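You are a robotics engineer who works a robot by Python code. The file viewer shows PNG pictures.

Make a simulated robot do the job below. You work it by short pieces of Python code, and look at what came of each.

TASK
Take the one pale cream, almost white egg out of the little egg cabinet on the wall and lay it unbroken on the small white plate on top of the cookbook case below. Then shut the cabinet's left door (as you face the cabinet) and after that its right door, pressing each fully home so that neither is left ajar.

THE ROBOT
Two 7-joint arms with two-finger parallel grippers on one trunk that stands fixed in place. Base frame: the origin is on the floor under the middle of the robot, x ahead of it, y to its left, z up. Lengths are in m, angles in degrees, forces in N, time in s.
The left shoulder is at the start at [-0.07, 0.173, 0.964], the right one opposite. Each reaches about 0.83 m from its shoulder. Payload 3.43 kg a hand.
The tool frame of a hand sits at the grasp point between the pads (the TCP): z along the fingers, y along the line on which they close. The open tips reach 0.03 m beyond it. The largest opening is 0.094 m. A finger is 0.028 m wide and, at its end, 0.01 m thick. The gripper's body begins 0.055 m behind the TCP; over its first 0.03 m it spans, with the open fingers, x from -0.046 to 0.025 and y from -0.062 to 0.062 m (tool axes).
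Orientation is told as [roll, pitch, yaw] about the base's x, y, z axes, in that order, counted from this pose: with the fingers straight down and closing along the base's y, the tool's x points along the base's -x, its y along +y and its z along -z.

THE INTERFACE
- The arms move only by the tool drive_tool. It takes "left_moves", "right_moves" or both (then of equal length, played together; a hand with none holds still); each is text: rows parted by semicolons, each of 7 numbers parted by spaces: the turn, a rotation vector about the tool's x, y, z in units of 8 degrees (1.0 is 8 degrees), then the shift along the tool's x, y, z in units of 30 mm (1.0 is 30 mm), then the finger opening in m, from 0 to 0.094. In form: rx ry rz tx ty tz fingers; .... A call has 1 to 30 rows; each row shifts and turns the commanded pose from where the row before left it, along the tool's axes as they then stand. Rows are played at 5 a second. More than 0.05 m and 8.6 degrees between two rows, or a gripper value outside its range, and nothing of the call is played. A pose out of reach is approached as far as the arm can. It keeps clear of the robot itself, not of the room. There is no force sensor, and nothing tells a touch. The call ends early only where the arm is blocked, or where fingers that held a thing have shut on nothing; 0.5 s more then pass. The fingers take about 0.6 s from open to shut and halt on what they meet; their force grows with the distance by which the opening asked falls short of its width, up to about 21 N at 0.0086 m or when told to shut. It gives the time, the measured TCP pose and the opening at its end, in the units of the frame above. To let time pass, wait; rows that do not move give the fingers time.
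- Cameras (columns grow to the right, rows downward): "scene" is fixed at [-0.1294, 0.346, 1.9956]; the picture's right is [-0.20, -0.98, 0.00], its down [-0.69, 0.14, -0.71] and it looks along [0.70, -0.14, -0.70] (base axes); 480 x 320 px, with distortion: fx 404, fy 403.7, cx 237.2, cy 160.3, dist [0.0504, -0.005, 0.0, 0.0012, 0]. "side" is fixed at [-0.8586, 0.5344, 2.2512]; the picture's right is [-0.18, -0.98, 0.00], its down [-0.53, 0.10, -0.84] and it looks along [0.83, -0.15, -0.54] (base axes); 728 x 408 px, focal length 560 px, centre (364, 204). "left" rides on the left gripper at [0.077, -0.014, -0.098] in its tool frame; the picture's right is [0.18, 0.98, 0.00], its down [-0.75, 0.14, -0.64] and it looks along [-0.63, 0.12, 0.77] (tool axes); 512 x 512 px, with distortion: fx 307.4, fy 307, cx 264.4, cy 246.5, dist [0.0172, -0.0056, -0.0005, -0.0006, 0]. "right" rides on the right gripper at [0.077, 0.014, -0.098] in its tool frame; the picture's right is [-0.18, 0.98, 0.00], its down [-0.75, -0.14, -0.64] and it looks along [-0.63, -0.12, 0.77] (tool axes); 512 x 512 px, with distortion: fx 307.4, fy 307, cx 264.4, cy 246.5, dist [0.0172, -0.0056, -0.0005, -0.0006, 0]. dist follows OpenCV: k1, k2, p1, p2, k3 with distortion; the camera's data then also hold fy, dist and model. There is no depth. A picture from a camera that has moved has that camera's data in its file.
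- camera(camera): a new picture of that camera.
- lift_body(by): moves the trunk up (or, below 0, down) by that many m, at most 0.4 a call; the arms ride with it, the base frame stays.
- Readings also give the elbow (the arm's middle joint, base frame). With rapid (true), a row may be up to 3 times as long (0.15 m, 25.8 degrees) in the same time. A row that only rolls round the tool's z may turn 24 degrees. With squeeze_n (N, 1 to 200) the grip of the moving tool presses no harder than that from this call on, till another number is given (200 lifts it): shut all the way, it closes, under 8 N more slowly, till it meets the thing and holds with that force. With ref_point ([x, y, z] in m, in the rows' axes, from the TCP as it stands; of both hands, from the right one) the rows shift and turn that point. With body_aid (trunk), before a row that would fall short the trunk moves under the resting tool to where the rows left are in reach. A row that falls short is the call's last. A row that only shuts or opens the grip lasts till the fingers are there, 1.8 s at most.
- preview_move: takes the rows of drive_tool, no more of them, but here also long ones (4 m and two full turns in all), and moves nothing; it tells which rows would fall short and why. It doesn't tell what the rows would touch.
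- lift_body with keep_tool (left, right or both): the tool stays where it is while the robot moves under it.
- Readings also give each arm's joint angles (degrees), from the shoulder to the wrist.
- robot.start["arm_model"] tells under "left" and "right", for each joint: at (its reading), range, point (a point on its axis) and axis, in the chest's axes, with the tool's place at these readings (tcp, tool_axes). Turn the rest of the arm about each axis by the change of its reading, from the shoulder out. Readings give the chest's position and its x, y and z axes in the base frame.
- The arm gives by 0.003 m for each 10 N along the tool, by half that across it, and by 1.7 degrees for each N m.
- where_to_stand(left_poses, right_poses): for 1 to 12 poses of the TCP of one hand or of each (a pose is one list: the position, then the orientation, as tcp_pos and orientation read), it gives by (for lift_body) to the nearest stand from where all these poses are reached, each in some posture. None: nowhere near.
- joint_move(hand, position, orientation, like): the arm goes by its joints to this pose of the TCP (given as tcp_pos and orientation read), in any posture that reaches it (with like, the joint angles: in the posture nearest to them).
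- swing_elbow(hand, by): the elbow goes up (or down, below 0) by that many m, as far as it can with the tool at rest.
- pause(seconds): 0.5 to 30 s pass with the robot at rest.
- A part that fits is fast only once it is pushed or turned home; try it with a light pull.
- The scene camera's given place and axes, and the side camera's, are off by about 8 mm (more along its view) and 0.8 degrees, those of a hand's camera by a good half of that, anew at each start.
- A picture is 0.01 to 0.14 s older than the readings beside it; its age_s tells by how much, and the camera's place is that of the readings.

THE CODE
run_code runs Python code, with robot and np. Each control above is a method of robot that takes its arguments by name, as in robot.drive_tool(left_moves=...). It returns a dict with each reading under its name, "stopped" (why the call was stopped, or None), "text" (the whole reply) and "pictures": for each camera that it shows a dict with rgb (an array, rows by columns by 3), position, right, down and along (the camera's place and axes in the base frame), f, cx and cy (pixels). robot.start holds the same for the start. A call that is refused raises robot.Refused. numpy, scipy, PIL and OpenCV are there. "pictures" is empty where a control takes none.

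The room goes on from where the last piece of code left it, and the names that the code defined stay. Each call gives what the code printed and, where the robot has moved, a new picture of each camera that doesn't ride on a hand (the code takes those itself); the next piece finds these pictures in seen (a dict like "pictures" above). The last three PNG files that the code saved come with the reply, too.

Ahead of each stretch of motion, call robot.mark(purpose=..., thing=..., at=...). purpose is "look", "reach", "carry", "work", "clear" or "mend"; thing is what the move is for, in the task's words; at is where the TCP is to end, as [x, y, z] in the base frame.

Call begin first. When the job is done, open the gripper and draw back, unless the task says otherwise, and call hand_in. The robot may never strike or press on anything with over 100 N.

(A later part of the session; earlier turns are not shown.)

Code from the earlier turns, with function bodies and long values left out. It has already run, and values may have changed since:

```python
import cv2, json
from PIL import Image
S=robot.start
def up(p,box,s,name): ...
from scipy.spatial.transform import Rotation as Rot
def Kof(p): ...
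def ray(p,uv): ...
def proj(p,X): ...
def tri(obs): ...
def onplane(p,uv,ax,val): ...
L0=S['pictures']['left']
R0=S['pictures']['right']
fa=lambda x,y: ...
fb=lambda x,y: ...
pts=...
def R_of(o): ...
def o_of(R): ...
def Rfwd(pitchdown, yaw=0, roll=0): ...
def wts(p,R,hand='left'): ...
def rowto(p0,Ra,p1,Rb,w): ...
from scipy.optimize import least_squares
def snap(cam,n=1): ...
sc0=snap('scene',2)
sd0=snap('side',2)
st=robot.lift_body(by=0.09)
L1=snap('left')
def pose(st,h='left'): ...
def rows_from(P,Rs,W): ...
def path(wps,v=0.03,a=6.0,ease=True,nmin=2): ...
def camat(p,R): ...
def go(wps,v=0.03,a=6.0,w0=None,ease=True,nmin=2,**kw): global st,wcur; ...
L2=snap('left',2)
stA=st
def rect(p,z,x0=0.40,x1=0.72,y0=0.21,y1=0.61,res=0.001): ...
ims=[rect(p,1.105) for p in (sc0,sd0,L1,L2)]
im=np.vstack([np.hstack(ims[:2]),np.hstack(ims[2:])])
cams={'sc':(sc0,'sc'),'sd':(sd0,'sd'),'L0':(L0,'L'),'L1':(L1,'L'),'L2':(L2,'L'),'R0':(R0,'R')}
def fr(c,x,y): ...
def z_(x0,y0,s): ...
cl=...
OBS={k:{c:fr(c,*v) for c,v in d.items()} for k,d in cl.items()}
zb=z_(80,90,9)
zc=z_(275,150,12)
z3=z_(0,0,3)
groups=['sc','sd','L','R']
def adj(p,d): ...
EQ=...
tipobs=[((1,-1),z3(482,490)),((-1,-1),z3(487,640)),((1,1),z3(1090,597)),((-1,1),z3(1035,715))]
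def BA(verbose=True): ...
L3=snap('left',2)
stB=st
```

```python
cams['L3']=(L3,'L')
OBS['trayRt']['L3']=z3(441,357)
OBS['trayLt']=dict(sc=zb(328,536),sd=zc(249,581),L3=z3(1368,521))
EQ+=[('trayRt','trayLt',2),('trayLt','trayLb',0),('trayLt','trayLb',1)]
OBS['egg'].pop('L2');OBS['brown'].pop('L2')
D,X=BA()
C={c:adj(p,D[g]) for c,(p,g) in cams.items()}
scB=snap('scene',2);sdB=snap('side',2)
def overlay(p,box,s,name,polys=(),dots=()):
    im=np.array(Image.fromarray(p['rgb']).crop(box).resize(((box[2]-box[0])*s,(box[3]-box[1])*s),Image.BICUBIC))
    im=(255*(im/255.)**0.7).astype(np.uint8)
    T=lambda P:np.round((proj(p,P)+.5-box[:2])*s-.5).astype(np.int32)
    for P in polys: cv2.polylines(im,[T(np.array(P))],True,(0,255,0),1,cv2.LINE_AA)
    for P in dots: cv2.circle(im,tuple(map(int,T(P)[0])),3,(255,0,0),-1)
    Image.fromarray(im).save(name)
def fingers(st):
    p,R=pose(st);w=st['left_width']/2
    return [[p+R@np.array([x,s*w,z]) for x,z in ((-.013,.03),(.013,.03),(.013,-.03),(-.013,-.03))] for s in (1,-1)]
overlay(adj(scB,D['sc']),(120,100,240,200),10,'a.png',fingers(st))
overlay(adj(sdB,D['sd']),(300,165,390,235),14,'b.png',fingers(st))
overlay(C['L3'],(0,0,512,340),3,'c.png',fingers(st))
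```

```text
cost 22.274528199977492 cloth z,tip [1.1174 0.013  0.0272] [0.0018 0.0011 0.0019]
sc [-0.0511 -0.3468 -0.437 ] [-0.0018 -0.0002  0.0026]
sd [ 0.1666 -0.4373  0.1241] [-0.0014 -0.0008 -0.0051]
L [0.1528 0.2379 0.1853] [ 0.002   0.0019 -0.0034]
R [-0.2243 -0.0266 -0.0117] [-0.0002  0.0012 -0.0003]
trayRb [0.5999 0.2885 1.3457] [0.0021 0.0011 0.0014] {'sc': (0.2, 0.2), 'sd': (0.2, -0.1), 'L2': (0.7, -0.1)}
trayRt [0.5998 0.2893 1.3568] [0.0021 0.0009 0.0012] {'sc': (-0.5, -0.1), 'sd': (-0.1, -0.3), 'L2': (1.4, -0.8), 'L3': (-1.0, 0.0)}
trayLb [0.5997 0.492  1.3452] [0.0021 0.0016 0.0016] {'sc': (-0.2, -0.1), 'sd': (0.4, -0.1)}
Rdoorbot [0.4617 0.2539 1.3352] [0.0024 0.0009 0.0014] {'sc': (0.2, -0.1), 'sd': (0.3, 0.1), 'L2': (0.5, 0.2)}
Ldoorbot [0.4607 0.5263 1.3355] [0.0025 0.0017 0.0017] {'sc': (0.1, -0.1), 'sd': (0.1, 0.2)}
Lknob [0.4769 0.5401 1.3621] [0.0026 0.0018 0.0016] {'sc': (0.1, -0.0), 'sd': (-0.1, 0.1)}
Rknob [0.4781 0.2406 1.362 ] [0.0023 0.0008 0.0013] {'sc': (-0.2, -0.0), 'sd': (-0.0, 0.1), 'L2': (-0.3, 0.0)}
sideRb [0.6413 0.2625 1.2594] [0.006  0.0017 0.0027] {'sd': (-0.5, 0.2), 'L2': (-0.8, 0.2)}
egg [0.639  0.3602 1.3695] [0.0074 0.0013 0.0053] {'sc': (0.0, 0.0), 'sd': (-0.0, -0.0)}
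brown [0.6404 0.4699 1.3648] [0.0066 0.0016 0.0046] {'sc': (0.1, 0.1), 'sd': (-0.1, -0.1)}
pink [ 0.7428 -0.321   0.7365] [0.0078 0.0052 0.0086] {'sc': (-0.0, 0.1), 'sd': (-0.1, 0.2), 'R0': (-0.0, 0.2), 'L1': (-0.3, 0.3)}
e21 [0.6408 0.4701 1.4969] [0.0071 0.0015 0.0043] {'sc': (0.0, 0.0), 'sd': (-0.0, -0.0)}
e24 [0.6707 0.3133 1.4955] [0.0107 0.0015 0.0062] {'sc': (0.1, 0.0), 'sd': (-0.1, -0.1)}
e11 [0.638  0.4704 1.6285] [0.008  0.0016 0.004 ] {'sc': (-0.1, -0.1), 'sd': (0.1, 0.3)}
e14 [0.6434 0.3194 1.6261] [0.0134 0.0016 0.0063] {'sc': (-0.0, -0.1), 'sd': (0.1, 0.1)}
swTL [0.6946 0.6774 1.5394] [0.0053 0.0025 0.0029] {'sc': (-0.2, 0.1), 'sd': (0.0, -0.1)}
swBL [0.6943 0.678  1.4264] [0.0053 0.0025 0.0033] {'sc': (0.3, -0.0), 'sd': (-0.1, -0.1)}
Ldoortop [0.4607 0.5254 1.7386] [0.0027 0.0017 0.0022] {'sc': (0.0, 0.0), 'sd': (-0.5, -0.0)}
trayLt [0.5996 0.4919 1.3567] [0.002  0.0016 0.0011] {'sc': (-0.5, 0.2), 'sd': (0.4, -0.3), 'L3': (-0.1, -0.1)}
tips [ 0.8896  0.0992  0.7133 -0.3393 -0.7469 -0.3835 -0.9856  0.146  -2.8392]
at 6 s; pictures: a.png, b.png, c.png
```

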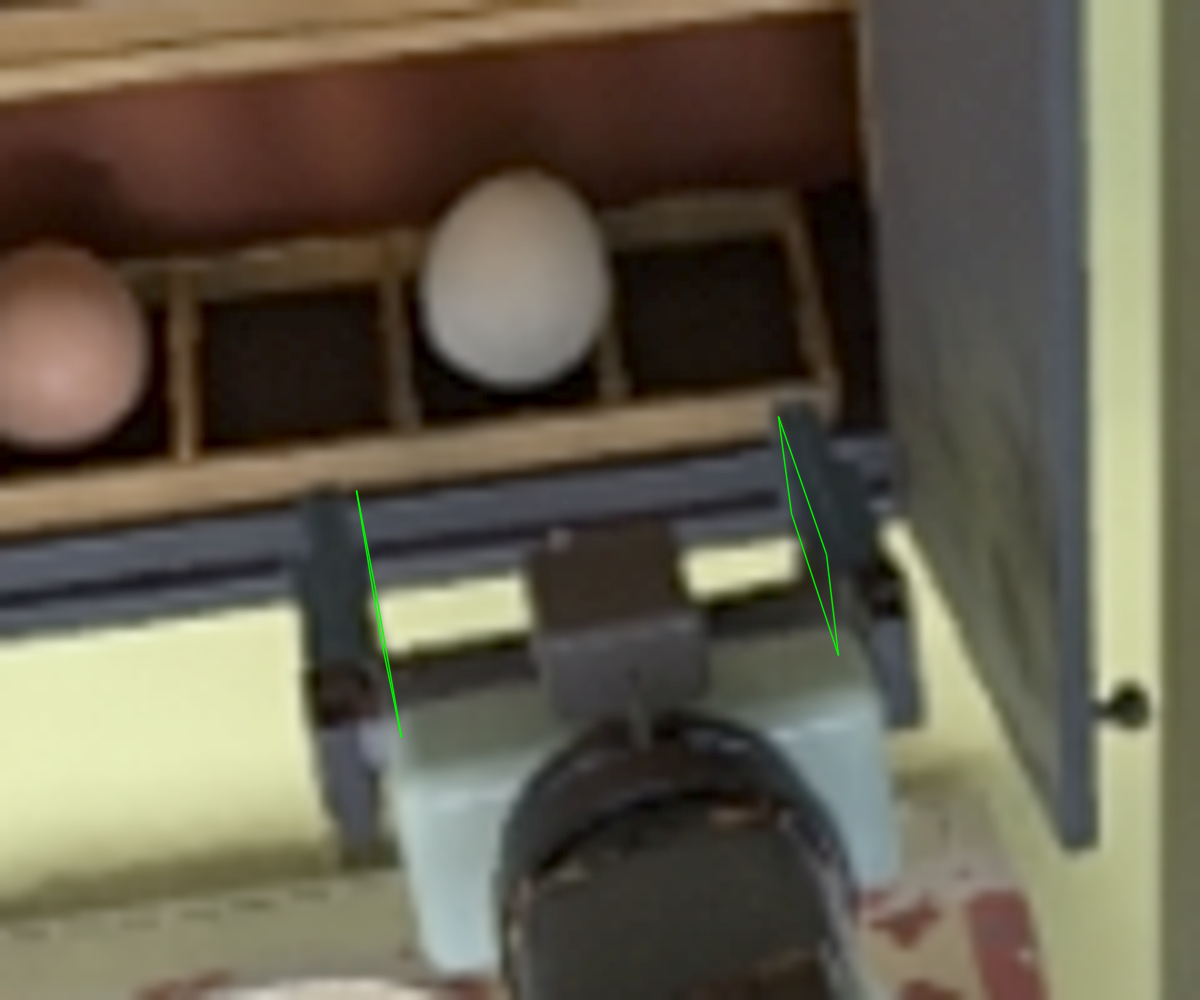

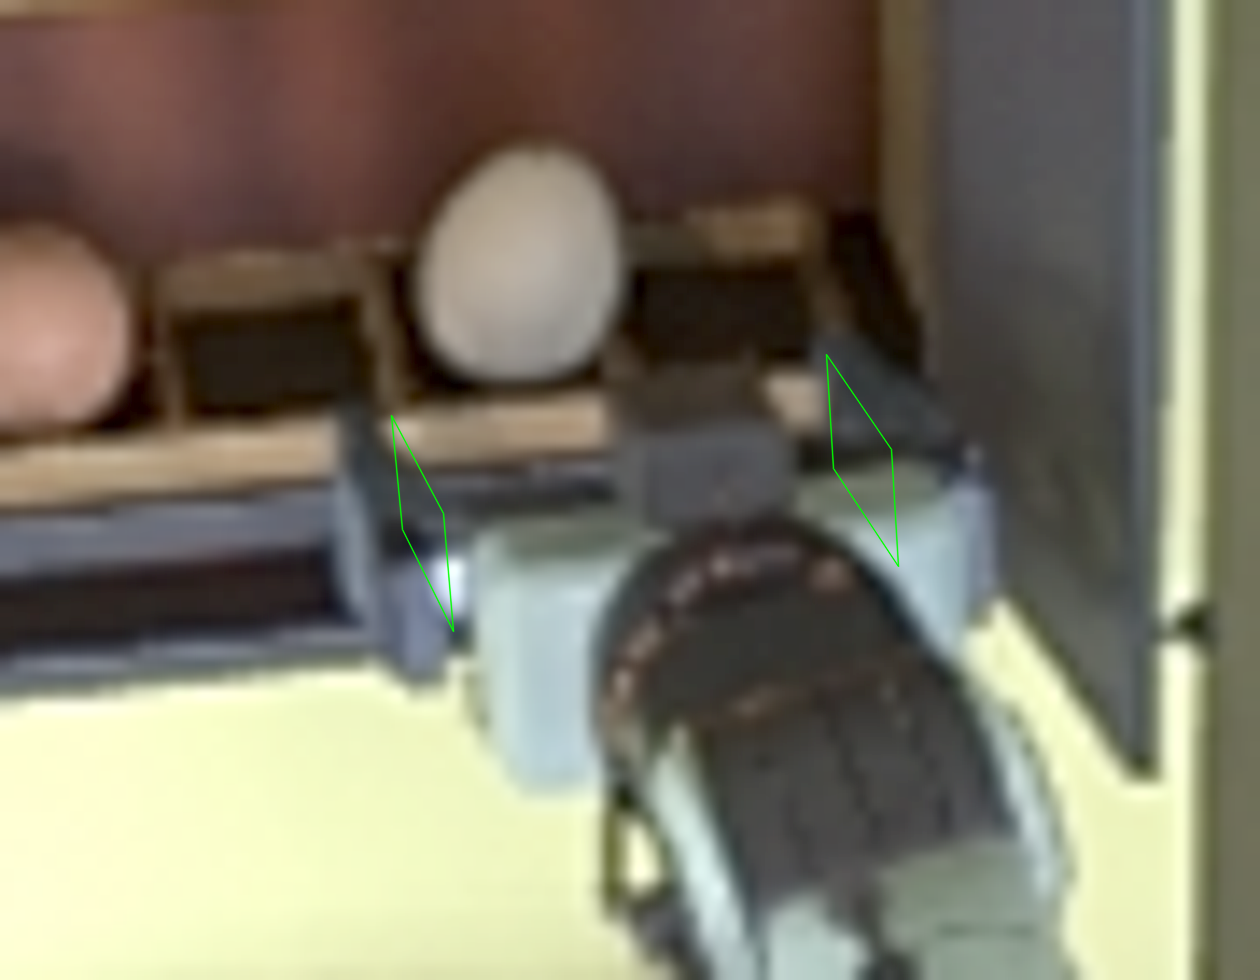

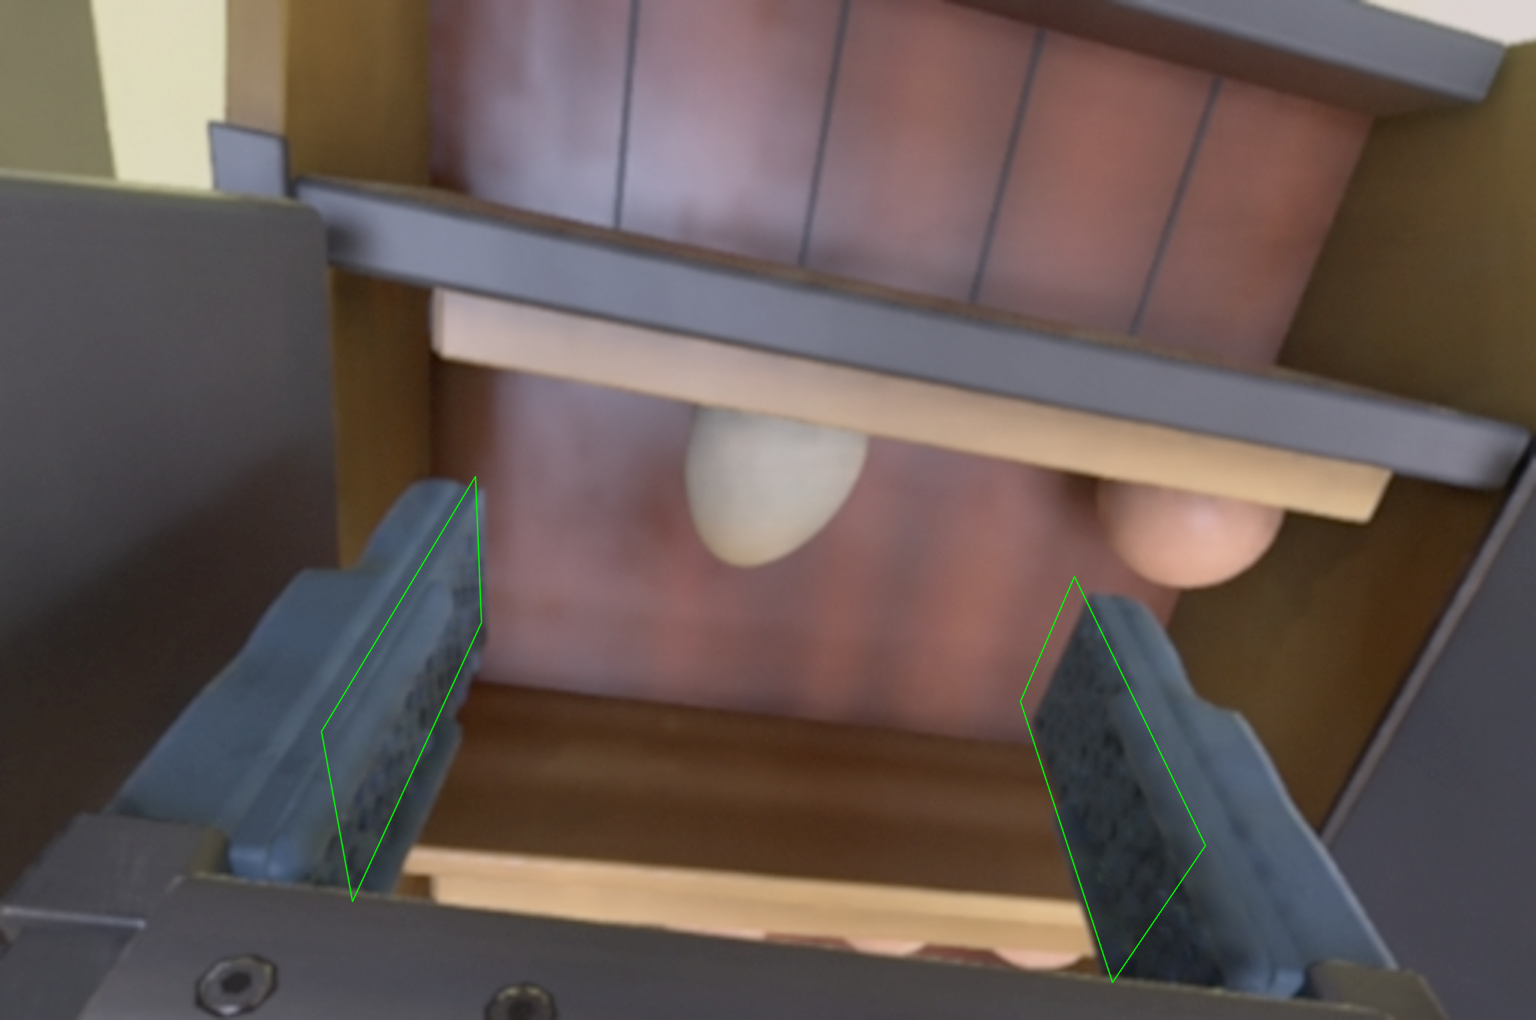

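```python
import inspect
p,R=pose(stB)
FIX=[('sc',p+R@[-.013,.052,.029],z_(120,100,10)(325,490)),('sc',p+R@[-.013,-.052,.029],z_(120,100,10)(797,404)),
     ('sd',p+R@[-.013,.052,.029],z_(300,165,14)(361,404)),('sd',p+R@[-.013,-.052,.029],z_(300,165,14)(838,340))]
def BA():
    names=list(OBS);X0=np.array([tri([(cams[c][0],uv) for c,uv in OBS[k].items()])[0] for k in names])
    hc=[c for c in cams if c[0] in 'LR'];n0=27+6*len(hc)
    def unpack(x):
        D=dict(zip(groups,x[:24].reshape(4,6)));E=dict(zip(hc,x[27:n0].reshape(-1,6)));X=dict(zip(names,x[n0:].reshape(-1,3)))
        return D,E,X,{c:adj(p,D[g]+E.get(c,0)) for c,(p,g) in cams.items()}
    def f(x):
        D,E,X,C=unpack(x);r=[]
        for g,d in D.items():
            s=1 if g in('sc','sd') else 0.55
            r+=list(d[:3]/np.radians(0.55*s))+list(d[3:]/(np.array([0.005,0.005,0.009])*s))
        for e in E.values(): r+=list(e[:3]/np.radians(0.08))+list(e[3:]/0.0006)
        for c in cams:
            ks=[k for k in names if c in OBS[k]]
            if ks: r+=list(((proj(C[c],[X[k] for k in ks])-[OBS[k][c] for k in ks])/(0.4 if c in('sc','sd') else 0.7)).ravel())
        for c,P,uv in FIX: r+=list((proj(C[c],P)[0]-uv)/0.6)
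        r+=[(X[k][2]-x[24])/0.0007 for k in names if k[0]=='F']
        r+=[(X[a][i]-X[b][i])/0.001 for a,b,i in EQ]
        c=adj(camat(np.zeros(3),np.eye(3)),D['L'])
        for (sx,sy),uv in tipobs: r+=list((proj(c,[sx*x[25],sy*0.0471,x[26]])[0]-uv)/np.array([1.5,4]))
        r+=[(x[26]-0.029)/0.001]
        return np.array(r)
    o=least_squares(f,np.r_[np.zeros(24),1.11,0.01,0.03,np.zeros(n0-27),X0.ravel()],loss='soft_l1',x_scale=0.01)
    sd_=np.sqrt(np.diag(np.linalg.inv(o.jac.T@o.jac)));D,E,X,C=unpack(o.x)
    print('cost',o.cost,'cloth z,tip',o.x[24:27],sd_[24:27])
    for g in D: print(g,np.degrees(D[g][:3]),D[g][3:])
    for i,k in enumerate(names):
        if k[0]!='F': print(k,X[k],sd_[n0+3*i:n0+3+3*i],{c:tuple(np.round(proj(C[c],X[k])[0]-uv,1).tolist()) for c,uv in OBS[k].items()})
    print('tips',o.fun[-9:],[proj(C[c],P)[0]-uv for c,P,uv in FIX])
    return D,X,C
for s_,l_ in ((S,L0),(stA,L2),(stB,L3)):
    p,R=pose(s_);print(R.T@(l_['position']-p))
cam_t=np.array([0.077,-0.0145,-0.098])
D,X,C=BA()
from scipy.ndimage import map_coordinates, gaussian_filter
def eggpts(e):
    t=np.linspace(0,np.pi,60)[:,None];f=np.linspace(0,2*np.pi,72,endpoint=False)[None]
    r=e[4]*np.sin(t)*(1-e[5]*np.cos(t));P=np.stack([r*np.cos(f),r*np.sin(f),e[3]*np.cos(t)+0*f],-1).reshape(-1,3)
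    return Rot.from_rotvec([e[6],e[7],0]).apply(P)+e[:3]
angs=np.linspace(0,2*np.pi,120,endpoint=False);NN=np.stack([np.cos(angs),np.sin(angs)],1)
def sdist(uv,pts): return ((np.array(pts)@NN.T)-(uv@NN.T).max(0)).max(1)
def edges(p,c,r0,r1,aa):
    g=p['rgb'].astype(float);out=[]
    for a in np.radians(aa):
        rr=np.arange(r0,r1,0.1);xs=c[0]+rr*np.cos(a);ys=c[1]+rr*np.sin(a)
        v=map_coordinates(g[...,1],[ys,xs],order=3);i=np.argmin(np.gradient(gaussian_filter(v,3)));out.append((xs[i],ys[i]))
    return out
sil={'sc':edges(sc0,zb(823,341),7.5,13,range(0,360,15)),'sd':edges(sd0,zc(747,407),6,10,range(0,360,15)),
'L2':edges(L2,z3(765,868),12,22,range(-20,215,12)),
'L3':[z3(*q) for q in [(698,408),(689,440),(686,470),(690,505),(703,538),(722,560),(747,567),(775,559),(805,541),(833,514),(855,483),(865,455),(868,436)]]}
def fe(e):
    P=eggpts(e);r=np.concatenate([sdist(proj(C[c],P),s)/0.5 for c,s in sil.items()])
    return np.r_[r,(P[:,2].min()-X['trayRb'][2])/0.002]
o=least_squares(fe,[0.637,0.36,1.372,0.027,0.021,0.1,0,0],x_scale=[.01]*5+[.3]*3,diff_step=None,loss='soft_l1');EG=o.x
P=eggpts(EG);print('egg',EG,o.cost,P.min(0),P.max(0),P[P[:,1].argmin()],P[P[:,1].argmax()])
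```

```text
[ 0.0786 -0.0157 -0.098 ]
[ 0.0794 -0.0144 -0.0971]
[ 0.0773 -0.0145 -0.0975]
cost 20.394360170046944 cloth z,tip [1.1156 0.0129 0.0276] [0.0018 0.001  0.0015]
sc [-0.1351 -0.2487 -0.4448] [-0.0022  0.0003  0.0049]
sd [ 0.1262 -0.3866  0.0938] [-0.0016  0.0001 -0.0023]
L [0.2658 0.1532 0.1265] [ 0.0013  0.0005 -0.0036]
R [-0.1432 -0.0443 -0.0065] [-0.0003  0.0008 -0.0003]
trayRb [0.5993 0.2873 1.3434] [0.0016 0.0009 0.0013] {'sc': (0.1, 0.2), 'sd': (0.2, -0.1), 'L2': (0.4, -0.1)}
trayRt [0.599  0.288  1.3548] [0.0016 0.0009 0.0011] {'sc': (-0.4, -0.2), 'sd': (-0.1, -0.4), 'L2': (0.9, -0.6), 'L3': (-0.6, -0.0)}
trayLb [0.5991 0.4902 1.3429] [0.0016 0.0012 0.0014] {'sc': (-0.1, -0.1), 'sd': (0.5, -0.2)}
Rdoorbot [0.461  0.253  1.3333] [0.002  0.0008 0.0013] {'sc': (0.2, -0.1), 'sd': (0.2, 0.1), 'L2': (0.3, 0.1)}
Ldoorbot [0.4601 0.5248 1.3335] [0.0021 0.0012 0.0016] {'sc': (0.1, -0.0), 'sd': (0.1, 0.1)}
Lknob [0.4763 0.5386 1.36  ] [0.0022 0.0013 0.0015] {'sc': (0.1, 0.0), 'sd': (-0.1, 0.0)}
Rknob [0.4775 0.2398 1.36  ] [0.0019 0.0008 0.0012] {'sc': (-0.3, 0.0), 'sd': (-0.2, 0.1), 'L2': (-0.4, 0.0)}
sideRb [0.641  0.2617 1.2569] [0.0059 0.0015 0.0026] {'sd': (-0.7, 0.2), 'L2': (-0.6, 0.1)}
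egg [0.6381 0.3588 1.3673] [0.0072 0.0011 0.0052] {'sc': (0.0, 0.0), 'sd': (-0.0, -0.0)}
brown [0.6398 0.4684 1.3623] [0.0063 0.0012 0.0046] {'sc': (0.1, 0.0), 'sd': (-0.1, -0.1)}
pink [ 0.7369 -0.3197  0.7404] [0.007  0.0049 0.0079] {'sc': (0.0, 0.0), 'sd': (-0.1, 0.0), 'R0': (-0.0, 0.1), 'L1': (0.0, -0.0)}
e21 [0.6403 0.4687 1.4943] [0.0069 0.0012 0.0041] {'sc': (0.0, 0.0), 'sd': (-0.0, -0.0)}
e24 [0.6697 0.3121 1.4932] [0.0105 0.0014 0.0061] {'sc': (0.1, 0.0), 'sd': (-0.1, -0.1)}
e11 [0.6375 0.4692 1.6258] [0.0077 0.0013 0.0037] {'sc': (-0.1, -0.1), 'sd': (0.1, 0.3)}
e14 [0.6423 0.3184 1.6238] [0.0132 0.0015 0.0061] {'sc': (-0.0, -0.1), 'sd': (0.1, 0.1)}
swTL [0.6946 0.6758 1.5364] [0.0049 0.002  0.0027] {'sc': (-0.2, 0.1), 'sd': (0.0, -0.1)}
swBL [0.6943 0.6764 1.4234] [0.005  0.002  0.0032] {'sc': (0.3, -0.0), 'sd': (-0.1, -0.1)}
Ldoortop [0.4601 0.5241 1.7362] [0.0024 0.0013 0.0017] {'sc': (0.0, 0.0), 'sd': (-0.5, -0.1)}
trayLt [0.5993 0.4897 1.3547] [0.0016 0.0012 0.0011] {'sc': (-0.2, -0.0), 'sd': (0.6, -0.5), 'L3': (0.3, -0.0)}
tips [ 0.749   0.0898  0.5752 -0.3929 -0.4904 -0.3255 -0.6901  0.1694 -1.356 ] [array([ 0.133 , -0.1845]), array([-0.2922,  0.1711]), array([0.1058, 0.3995]), array([0.318 , 0.2158])]
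egg [ 0.6368  0.358   1.3692  0.0288  0.0208  0.1573  0.2538 -0.2037] 17.22340182019862 [0.6163 0.3374 1.3409] [0.659  0.3805 1.3971] [0.6362 0.3374 1.3693] [0.6388 0.3805 1.3623]
at 6 s; pictures: none, as the robot has not moved
```

```python
def circ(c): return np.stack([c[0]+c[3]*np.cos(angs),c[1]+c[3]*np.sin(angs),c[2]+0*angs],1)
rim={'L2':[z3(*q) for q in [(902,305),(930,232),(1000,183),(1080,159),(1160,152),(1250,170),(1315,213),(1333,262),(1300,325),(1220,377),(1090,408),(1000,397),(930,360)]],
'sc':[fr('sc',*q) for q in [(161,290),(494,285),(328,115),(330,457),(209,167),(446,166),(212,408),(446,406)]]}
ring={'L2':[z3(*q) for q in [(959,293),(985,240),(1050,201),(1140,186),(1220,204),(1265,262),(1235,316),(1170,353),(1085,369),(1010,356),(970,325)]],
'sc':[fr('sc',*q) for q in [(209,293),(447,293),(328,173),(310,413),(243,208),(413,208),(415,376),(243,379)]]}
out=[]
for ob in (rim,ring):
    o=least_squares(lambda c:np.concatenate([sdist(proj(C[k],circ(c)),s) for k,s in ob.items()]),[0.55,0.44,1.13,0.07],x_scale=0.01);print(o.x,np.abs(o.fun).max());out.append(o.x)
overlay(C['L2'],(280,30,470,160),7,'a.png',[circ(c) for c in out])
overlay(C['sc'],(105,185,195,260),12,'b.png',[circ(c) for c in out])
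overlay(C['L1'],(400,260,512,360),8,'c.png',[circ(c) for c in out])
```

```text
[0.5518 0.4485 1.1317 0.0807] 0.880601446136609
[0.5529 0.4498 1.1243 0.0581] 0.6508214352015784
at 6 s; pictures: a.png, b.png, c.png
```

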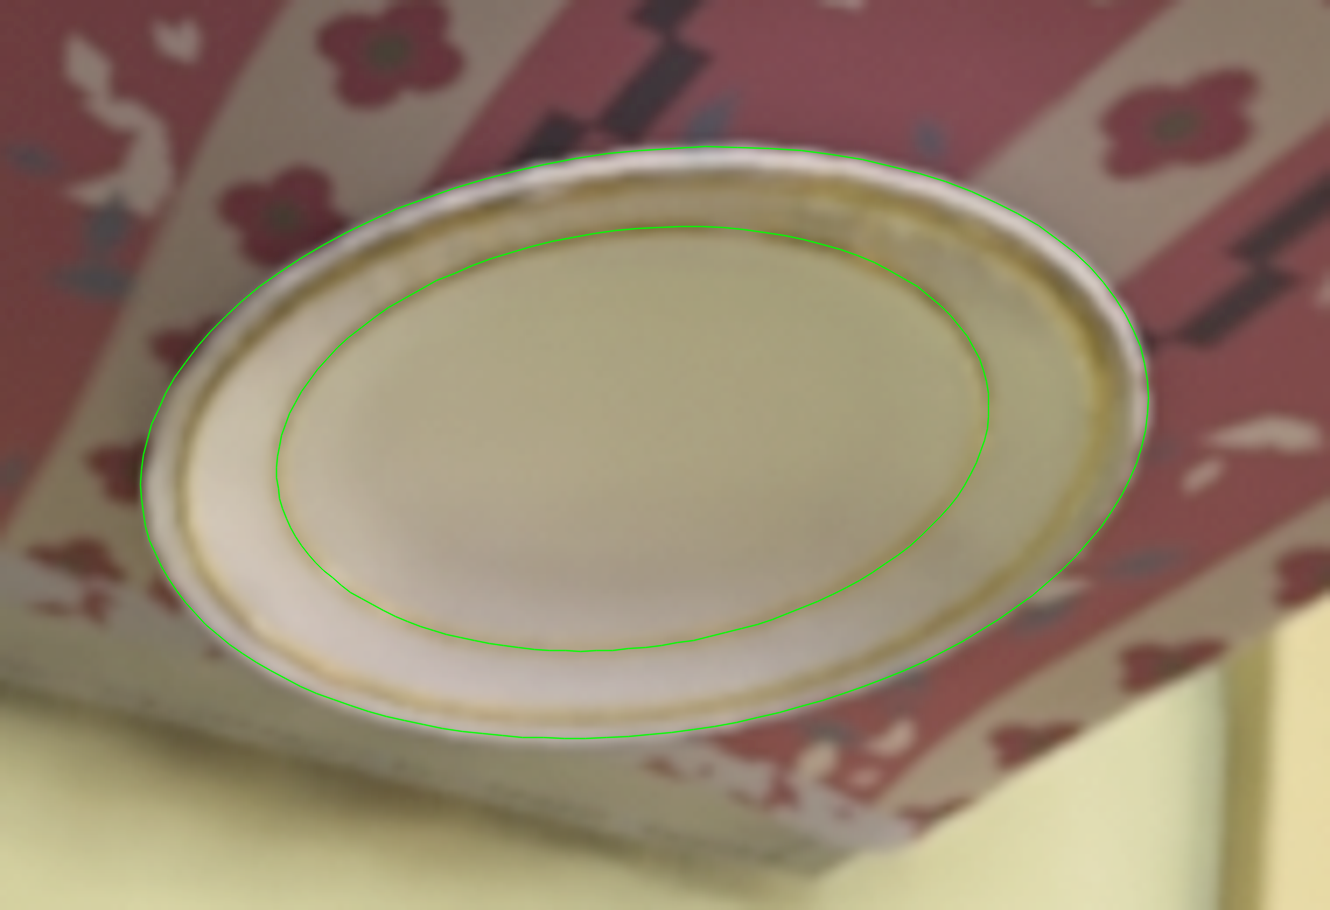

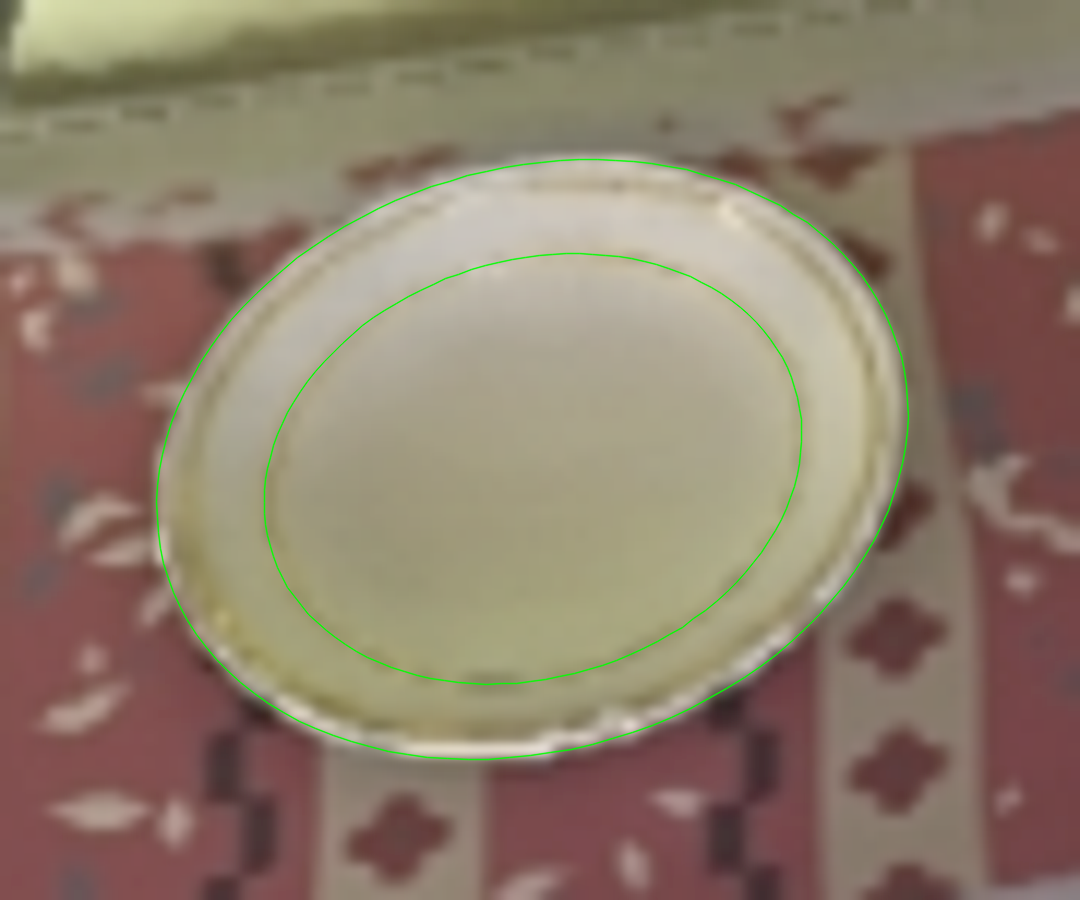

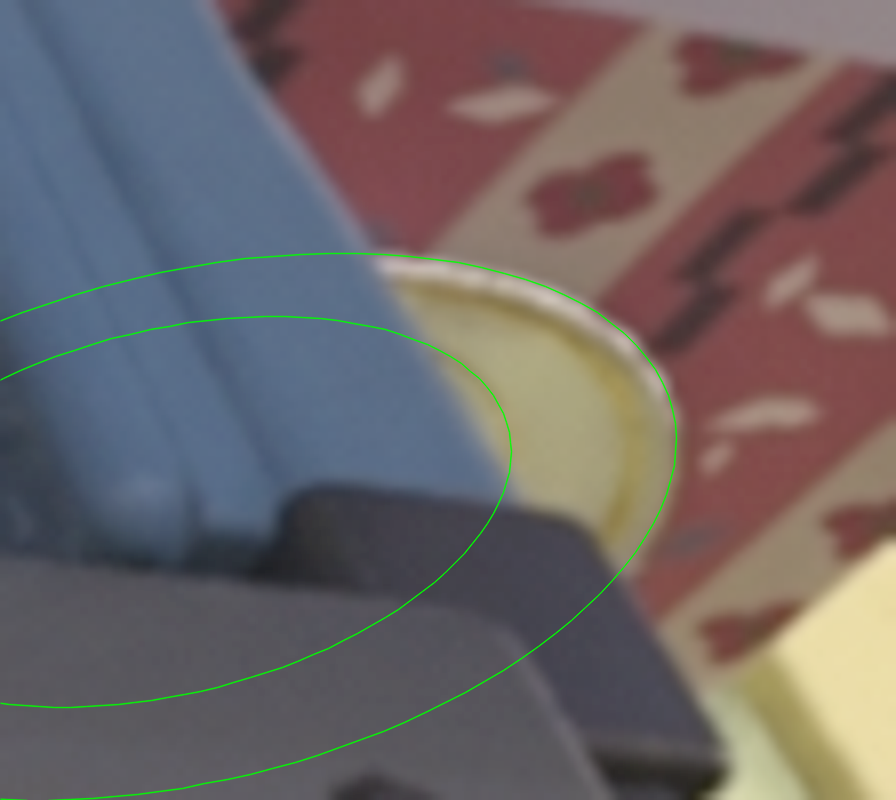

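```python
pG,RG=np.array([0.622,0.358,1.372]),Rfwd(0.5,3)
robot.mark(purpose='reach',thing='pale cream egg',at=list(pG))
go([([0.57,0.355,1.379],Rfwd(4,3.5),0.072),(pG,RG,0.066)],v=0.02)
L4=snap('left',2);scC=snap('scene',2);sdC=snap('side',2);stC=st
def hull(p,P):
    uv=proj(p,P).astype(np.float32);return P[cv2.convexHull(uv,returnPoints=False)[:,0]]
c=adj(L4,D['L']);overlay(c,(0,0,512,340),3,'a.png',fingers(st)+[hull(c,eggpts(EG)),[X['trayRt'],X['trayLt']]])
c=adj(scC,D['sc']);overlay(c,(130,95,220,175),10,'b.png',fingers(st)+[hull(c,eggpts(EG))])
```

```text
7 rows; stopped None pos [0.6206 0.3576 1.3717] err [-0.0014 -0.0004 -0.0003] rot err 0.53 w 0.0669 q [6.9, 17.3, 1.3, 62.7, 35.9, 6.5, -56.0] elbow [0.1274, 0.2891, 1.3229] chest [-0.0531, -0.0006, 1.061]
at 8 s; pictures: scene, side, a.png, b.png
```

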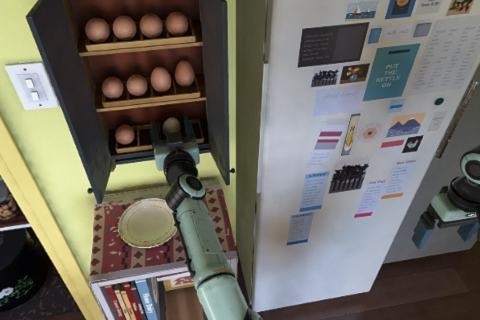

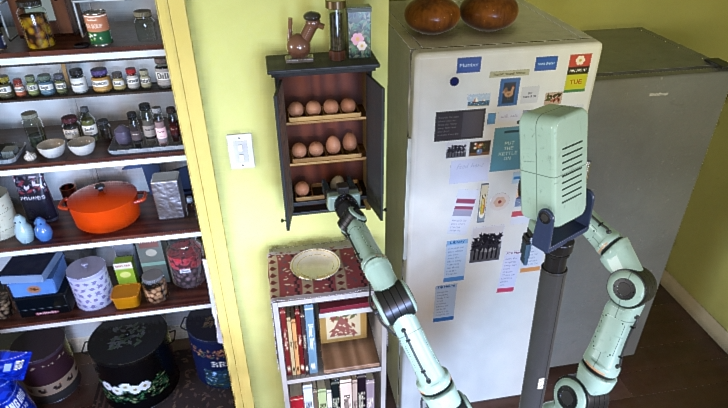

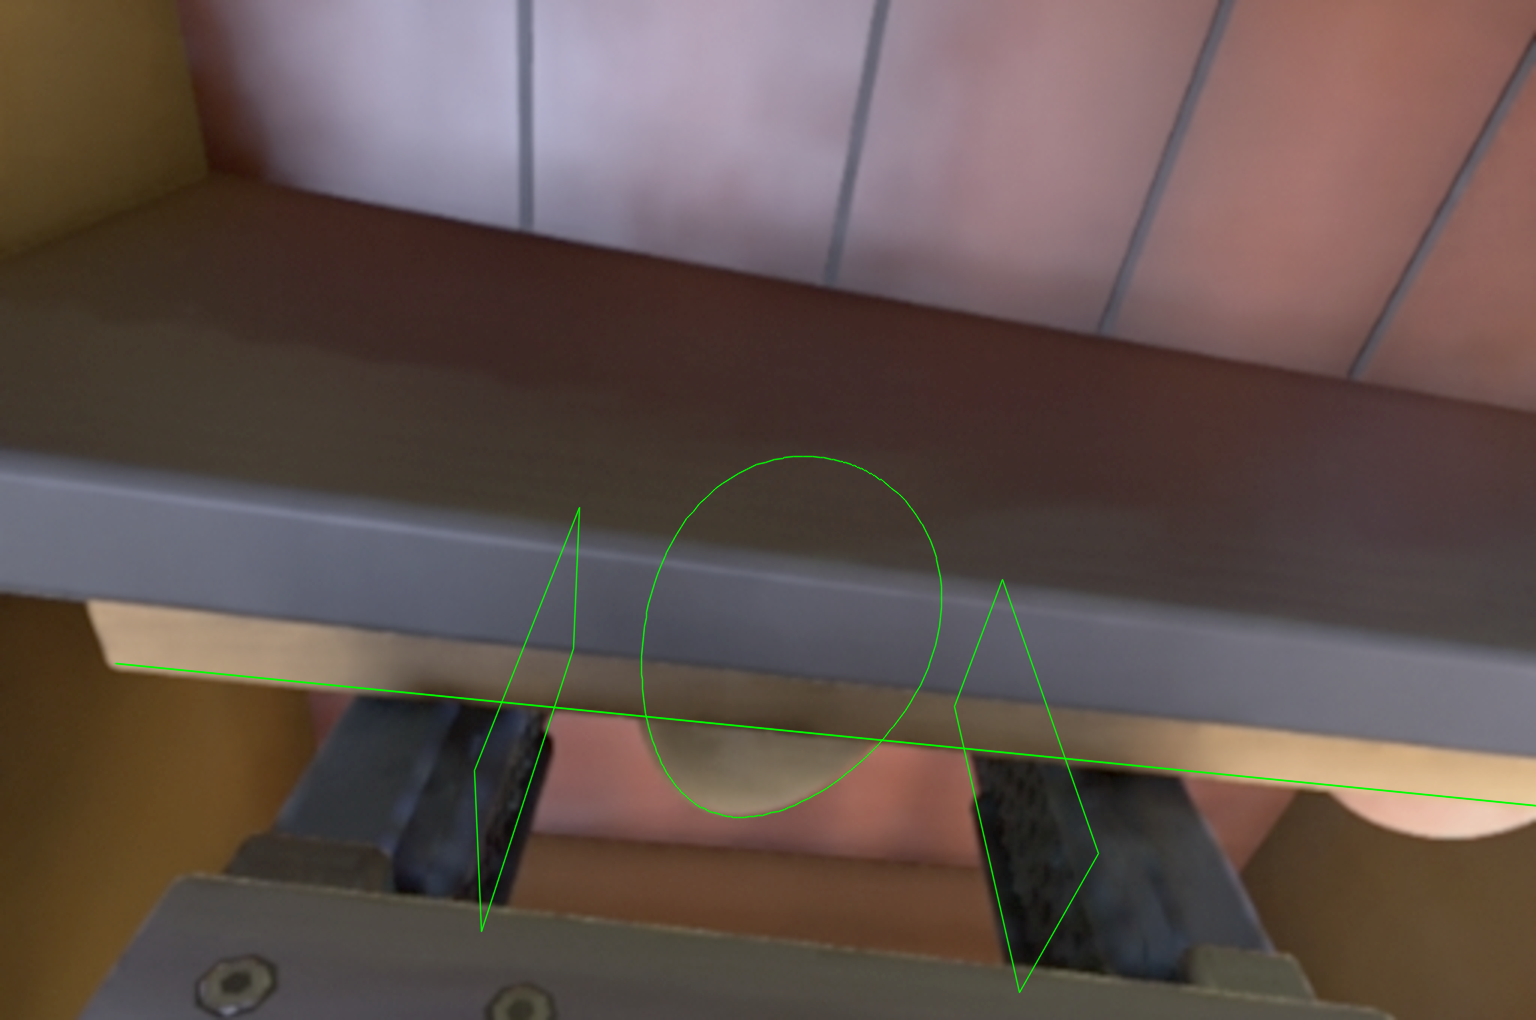

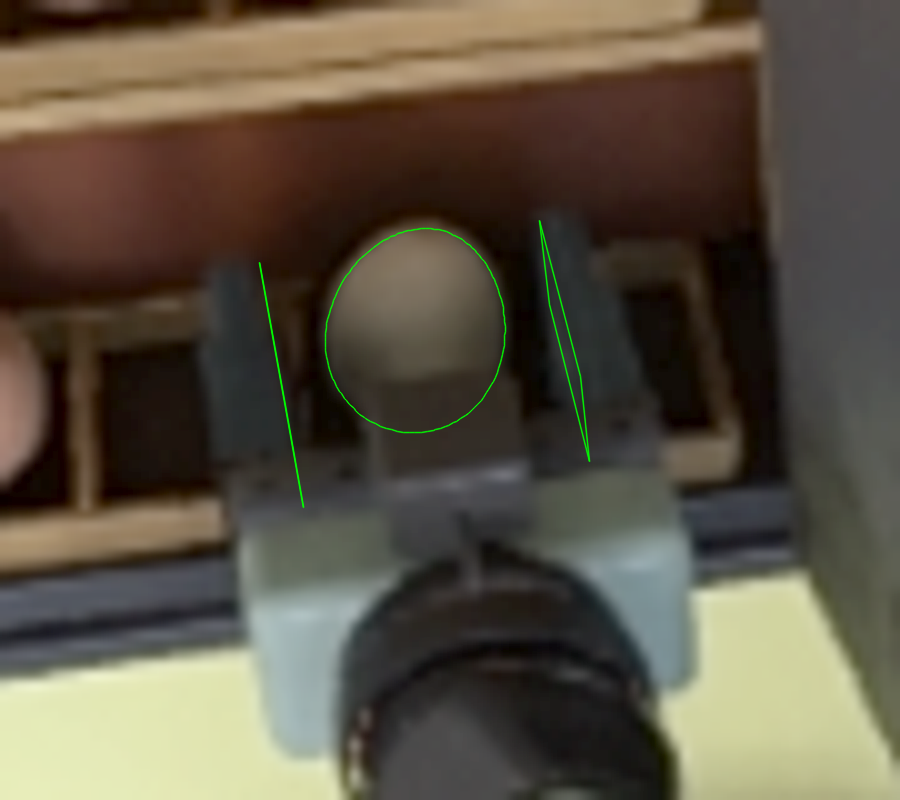

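```python
robot.mark(purpose='reach',thing='pale cream egg',at=list(pG))
st=robot.drive_tool(left_moves='0 0 0 0 0 0 0',squeeze_n=6);wcur=0.0;print(st['text'])
L5=snap('left',1);scD=snap('scene',2);stD=st
c=adj(L5,D['L']);overlay(c,(100,100,420,340),3,'a.png',fingers(st)+[hull(c,eggpts(EG)),[X['trayRt'],X['trayLt']]])
c=adj(scD,D['sc']);overlay(c,(130,95,220,175),10,'b.png',fingers(st)+[hull(c,eggpts(EG))])
```

```text
clock: 9.9
left_tcp_pos: [0.6208, 0.3576, 1.3716]
left_orientation: [40.8, -89.5, -37.5]
left_width: 0.0425
left_joint angles: [7.1, 17.3, 1.5, 62.7, 35.9, 6.5, -56.0]
left_elbow: [0.1274, 0.2891, 1.3229]
right_tcp_pos: [0.2852, -0.1732, 1.2907]
right_orientation: [0.1, -0.1, 0.1]
right_width: 0.094
right_joint angles: [-16.3, 0.3, 13.5, 75.5, -20.8, 109.4, 23.0]
right_elbow: [0.0313, -0.2663, 1.3646]
left joints allow a turn about the tool's z of: [200.0, -260.0]
trunk travel left (down, up): [-0.333, 0.003]
chest position: [-0.0531, -0.0006, 1.061]
chest axes: [[0.9973, 0.0, -0.073], [0.0, 1.0, 0.0], [0.073, 0.0, 0.9973]]
at 10 s; pictures: scene, side, a.png, b.png
```

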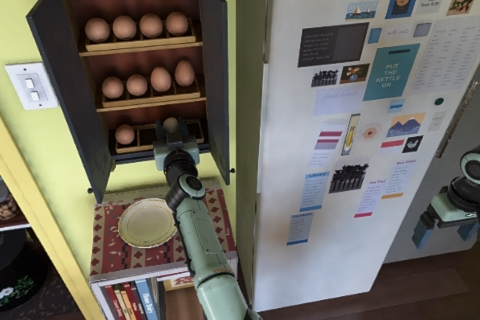

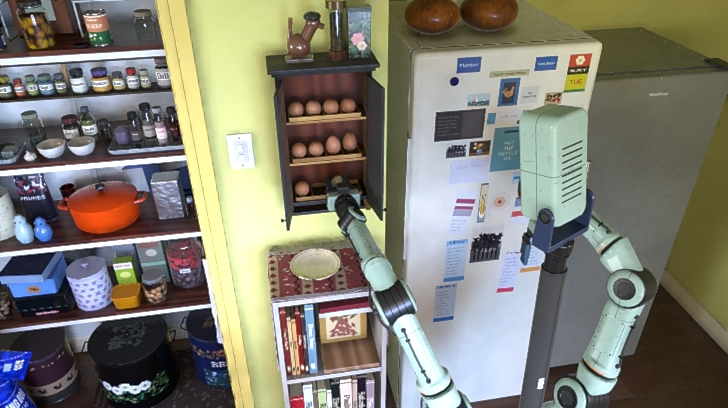

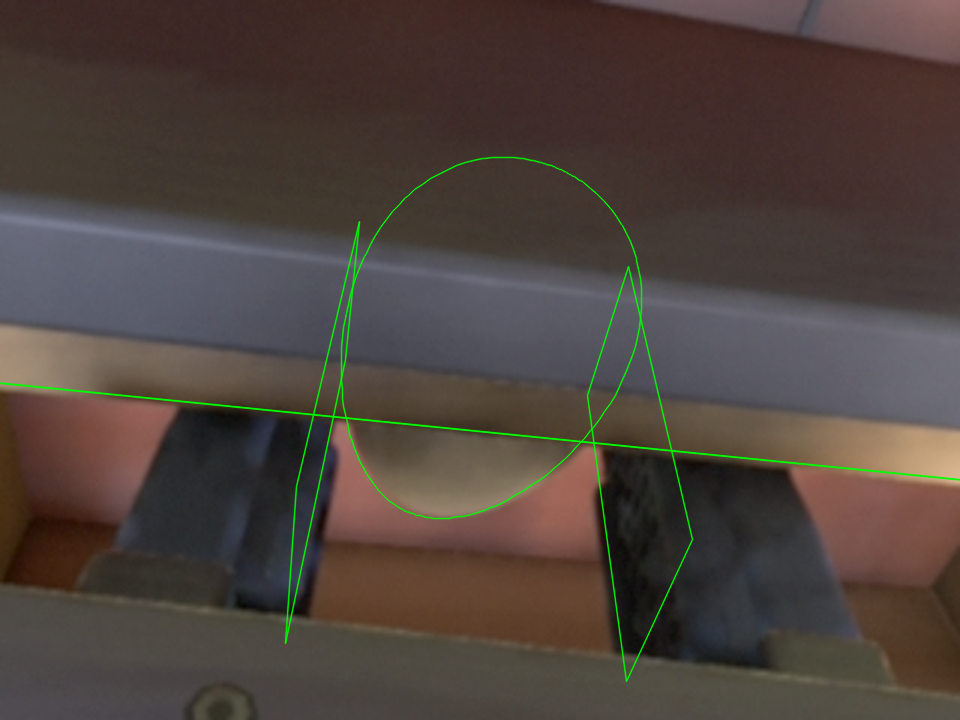

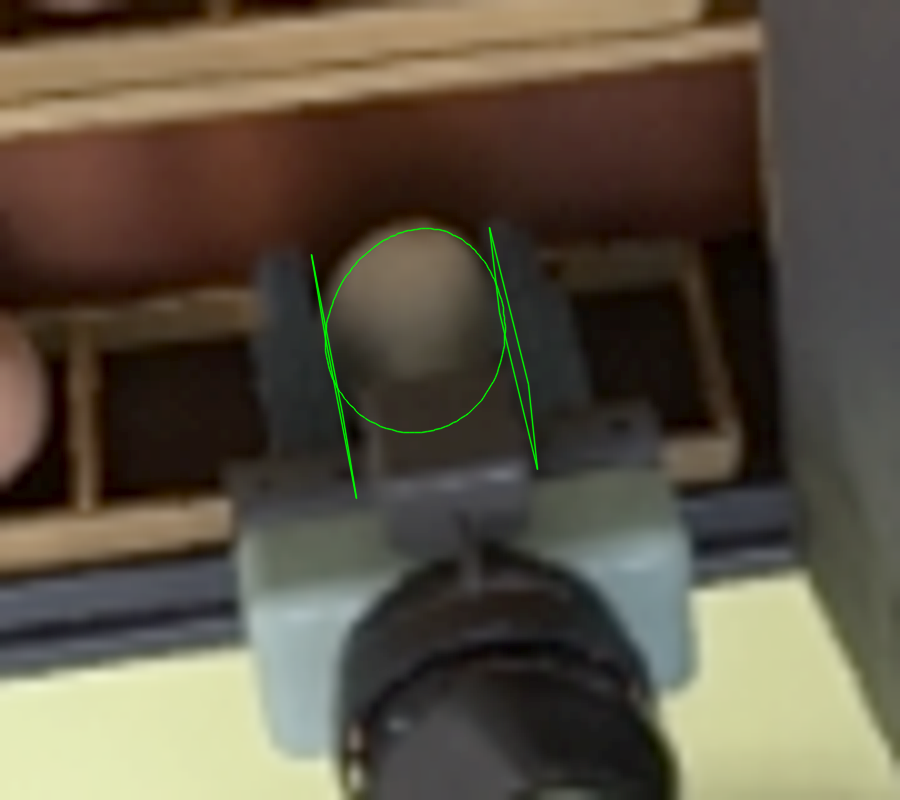

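```python
p,R=pose(st);eggT=(eggpts(EG)-p)@R
robot.mark(purpose='carry',thing='pale cream egg',at=[0.538,0.444,1.162])
go([([0.619,0.358,1.399],RG,0.0)],v=0.009)
L6=snap('left',2);scE=snap('scene',2);stE=st
p,R=pose(st);Pe=eggT@R.T+p
c=adj(L6,D['L']);overlay(c,(100,100,420,340),3,'a.png',fingers(st)+[hull(c,Pe),[X['trayRt'],X['trayLt']]])
c=adj(scE,D['sc']);overlay(c,(130,95,220,175),10,'b.png',fingers(st)+[hull(c,Pe)])
```

```text
5 rows; stopped None pos [0.6191 0.3581 1.3995] err [0.0001 0.0001 0.0005] rot err 0.16 w 0.0425 q [-1.4, 18.6, -10.3, 55.7, 30.8, 13.0, -46.1] elbow [0.1332, 0.2752, 1.3261] chest [-0.0531, -0.0005, 1.061]
at 11 s; pictures: scene, side, a.png, b.png
```

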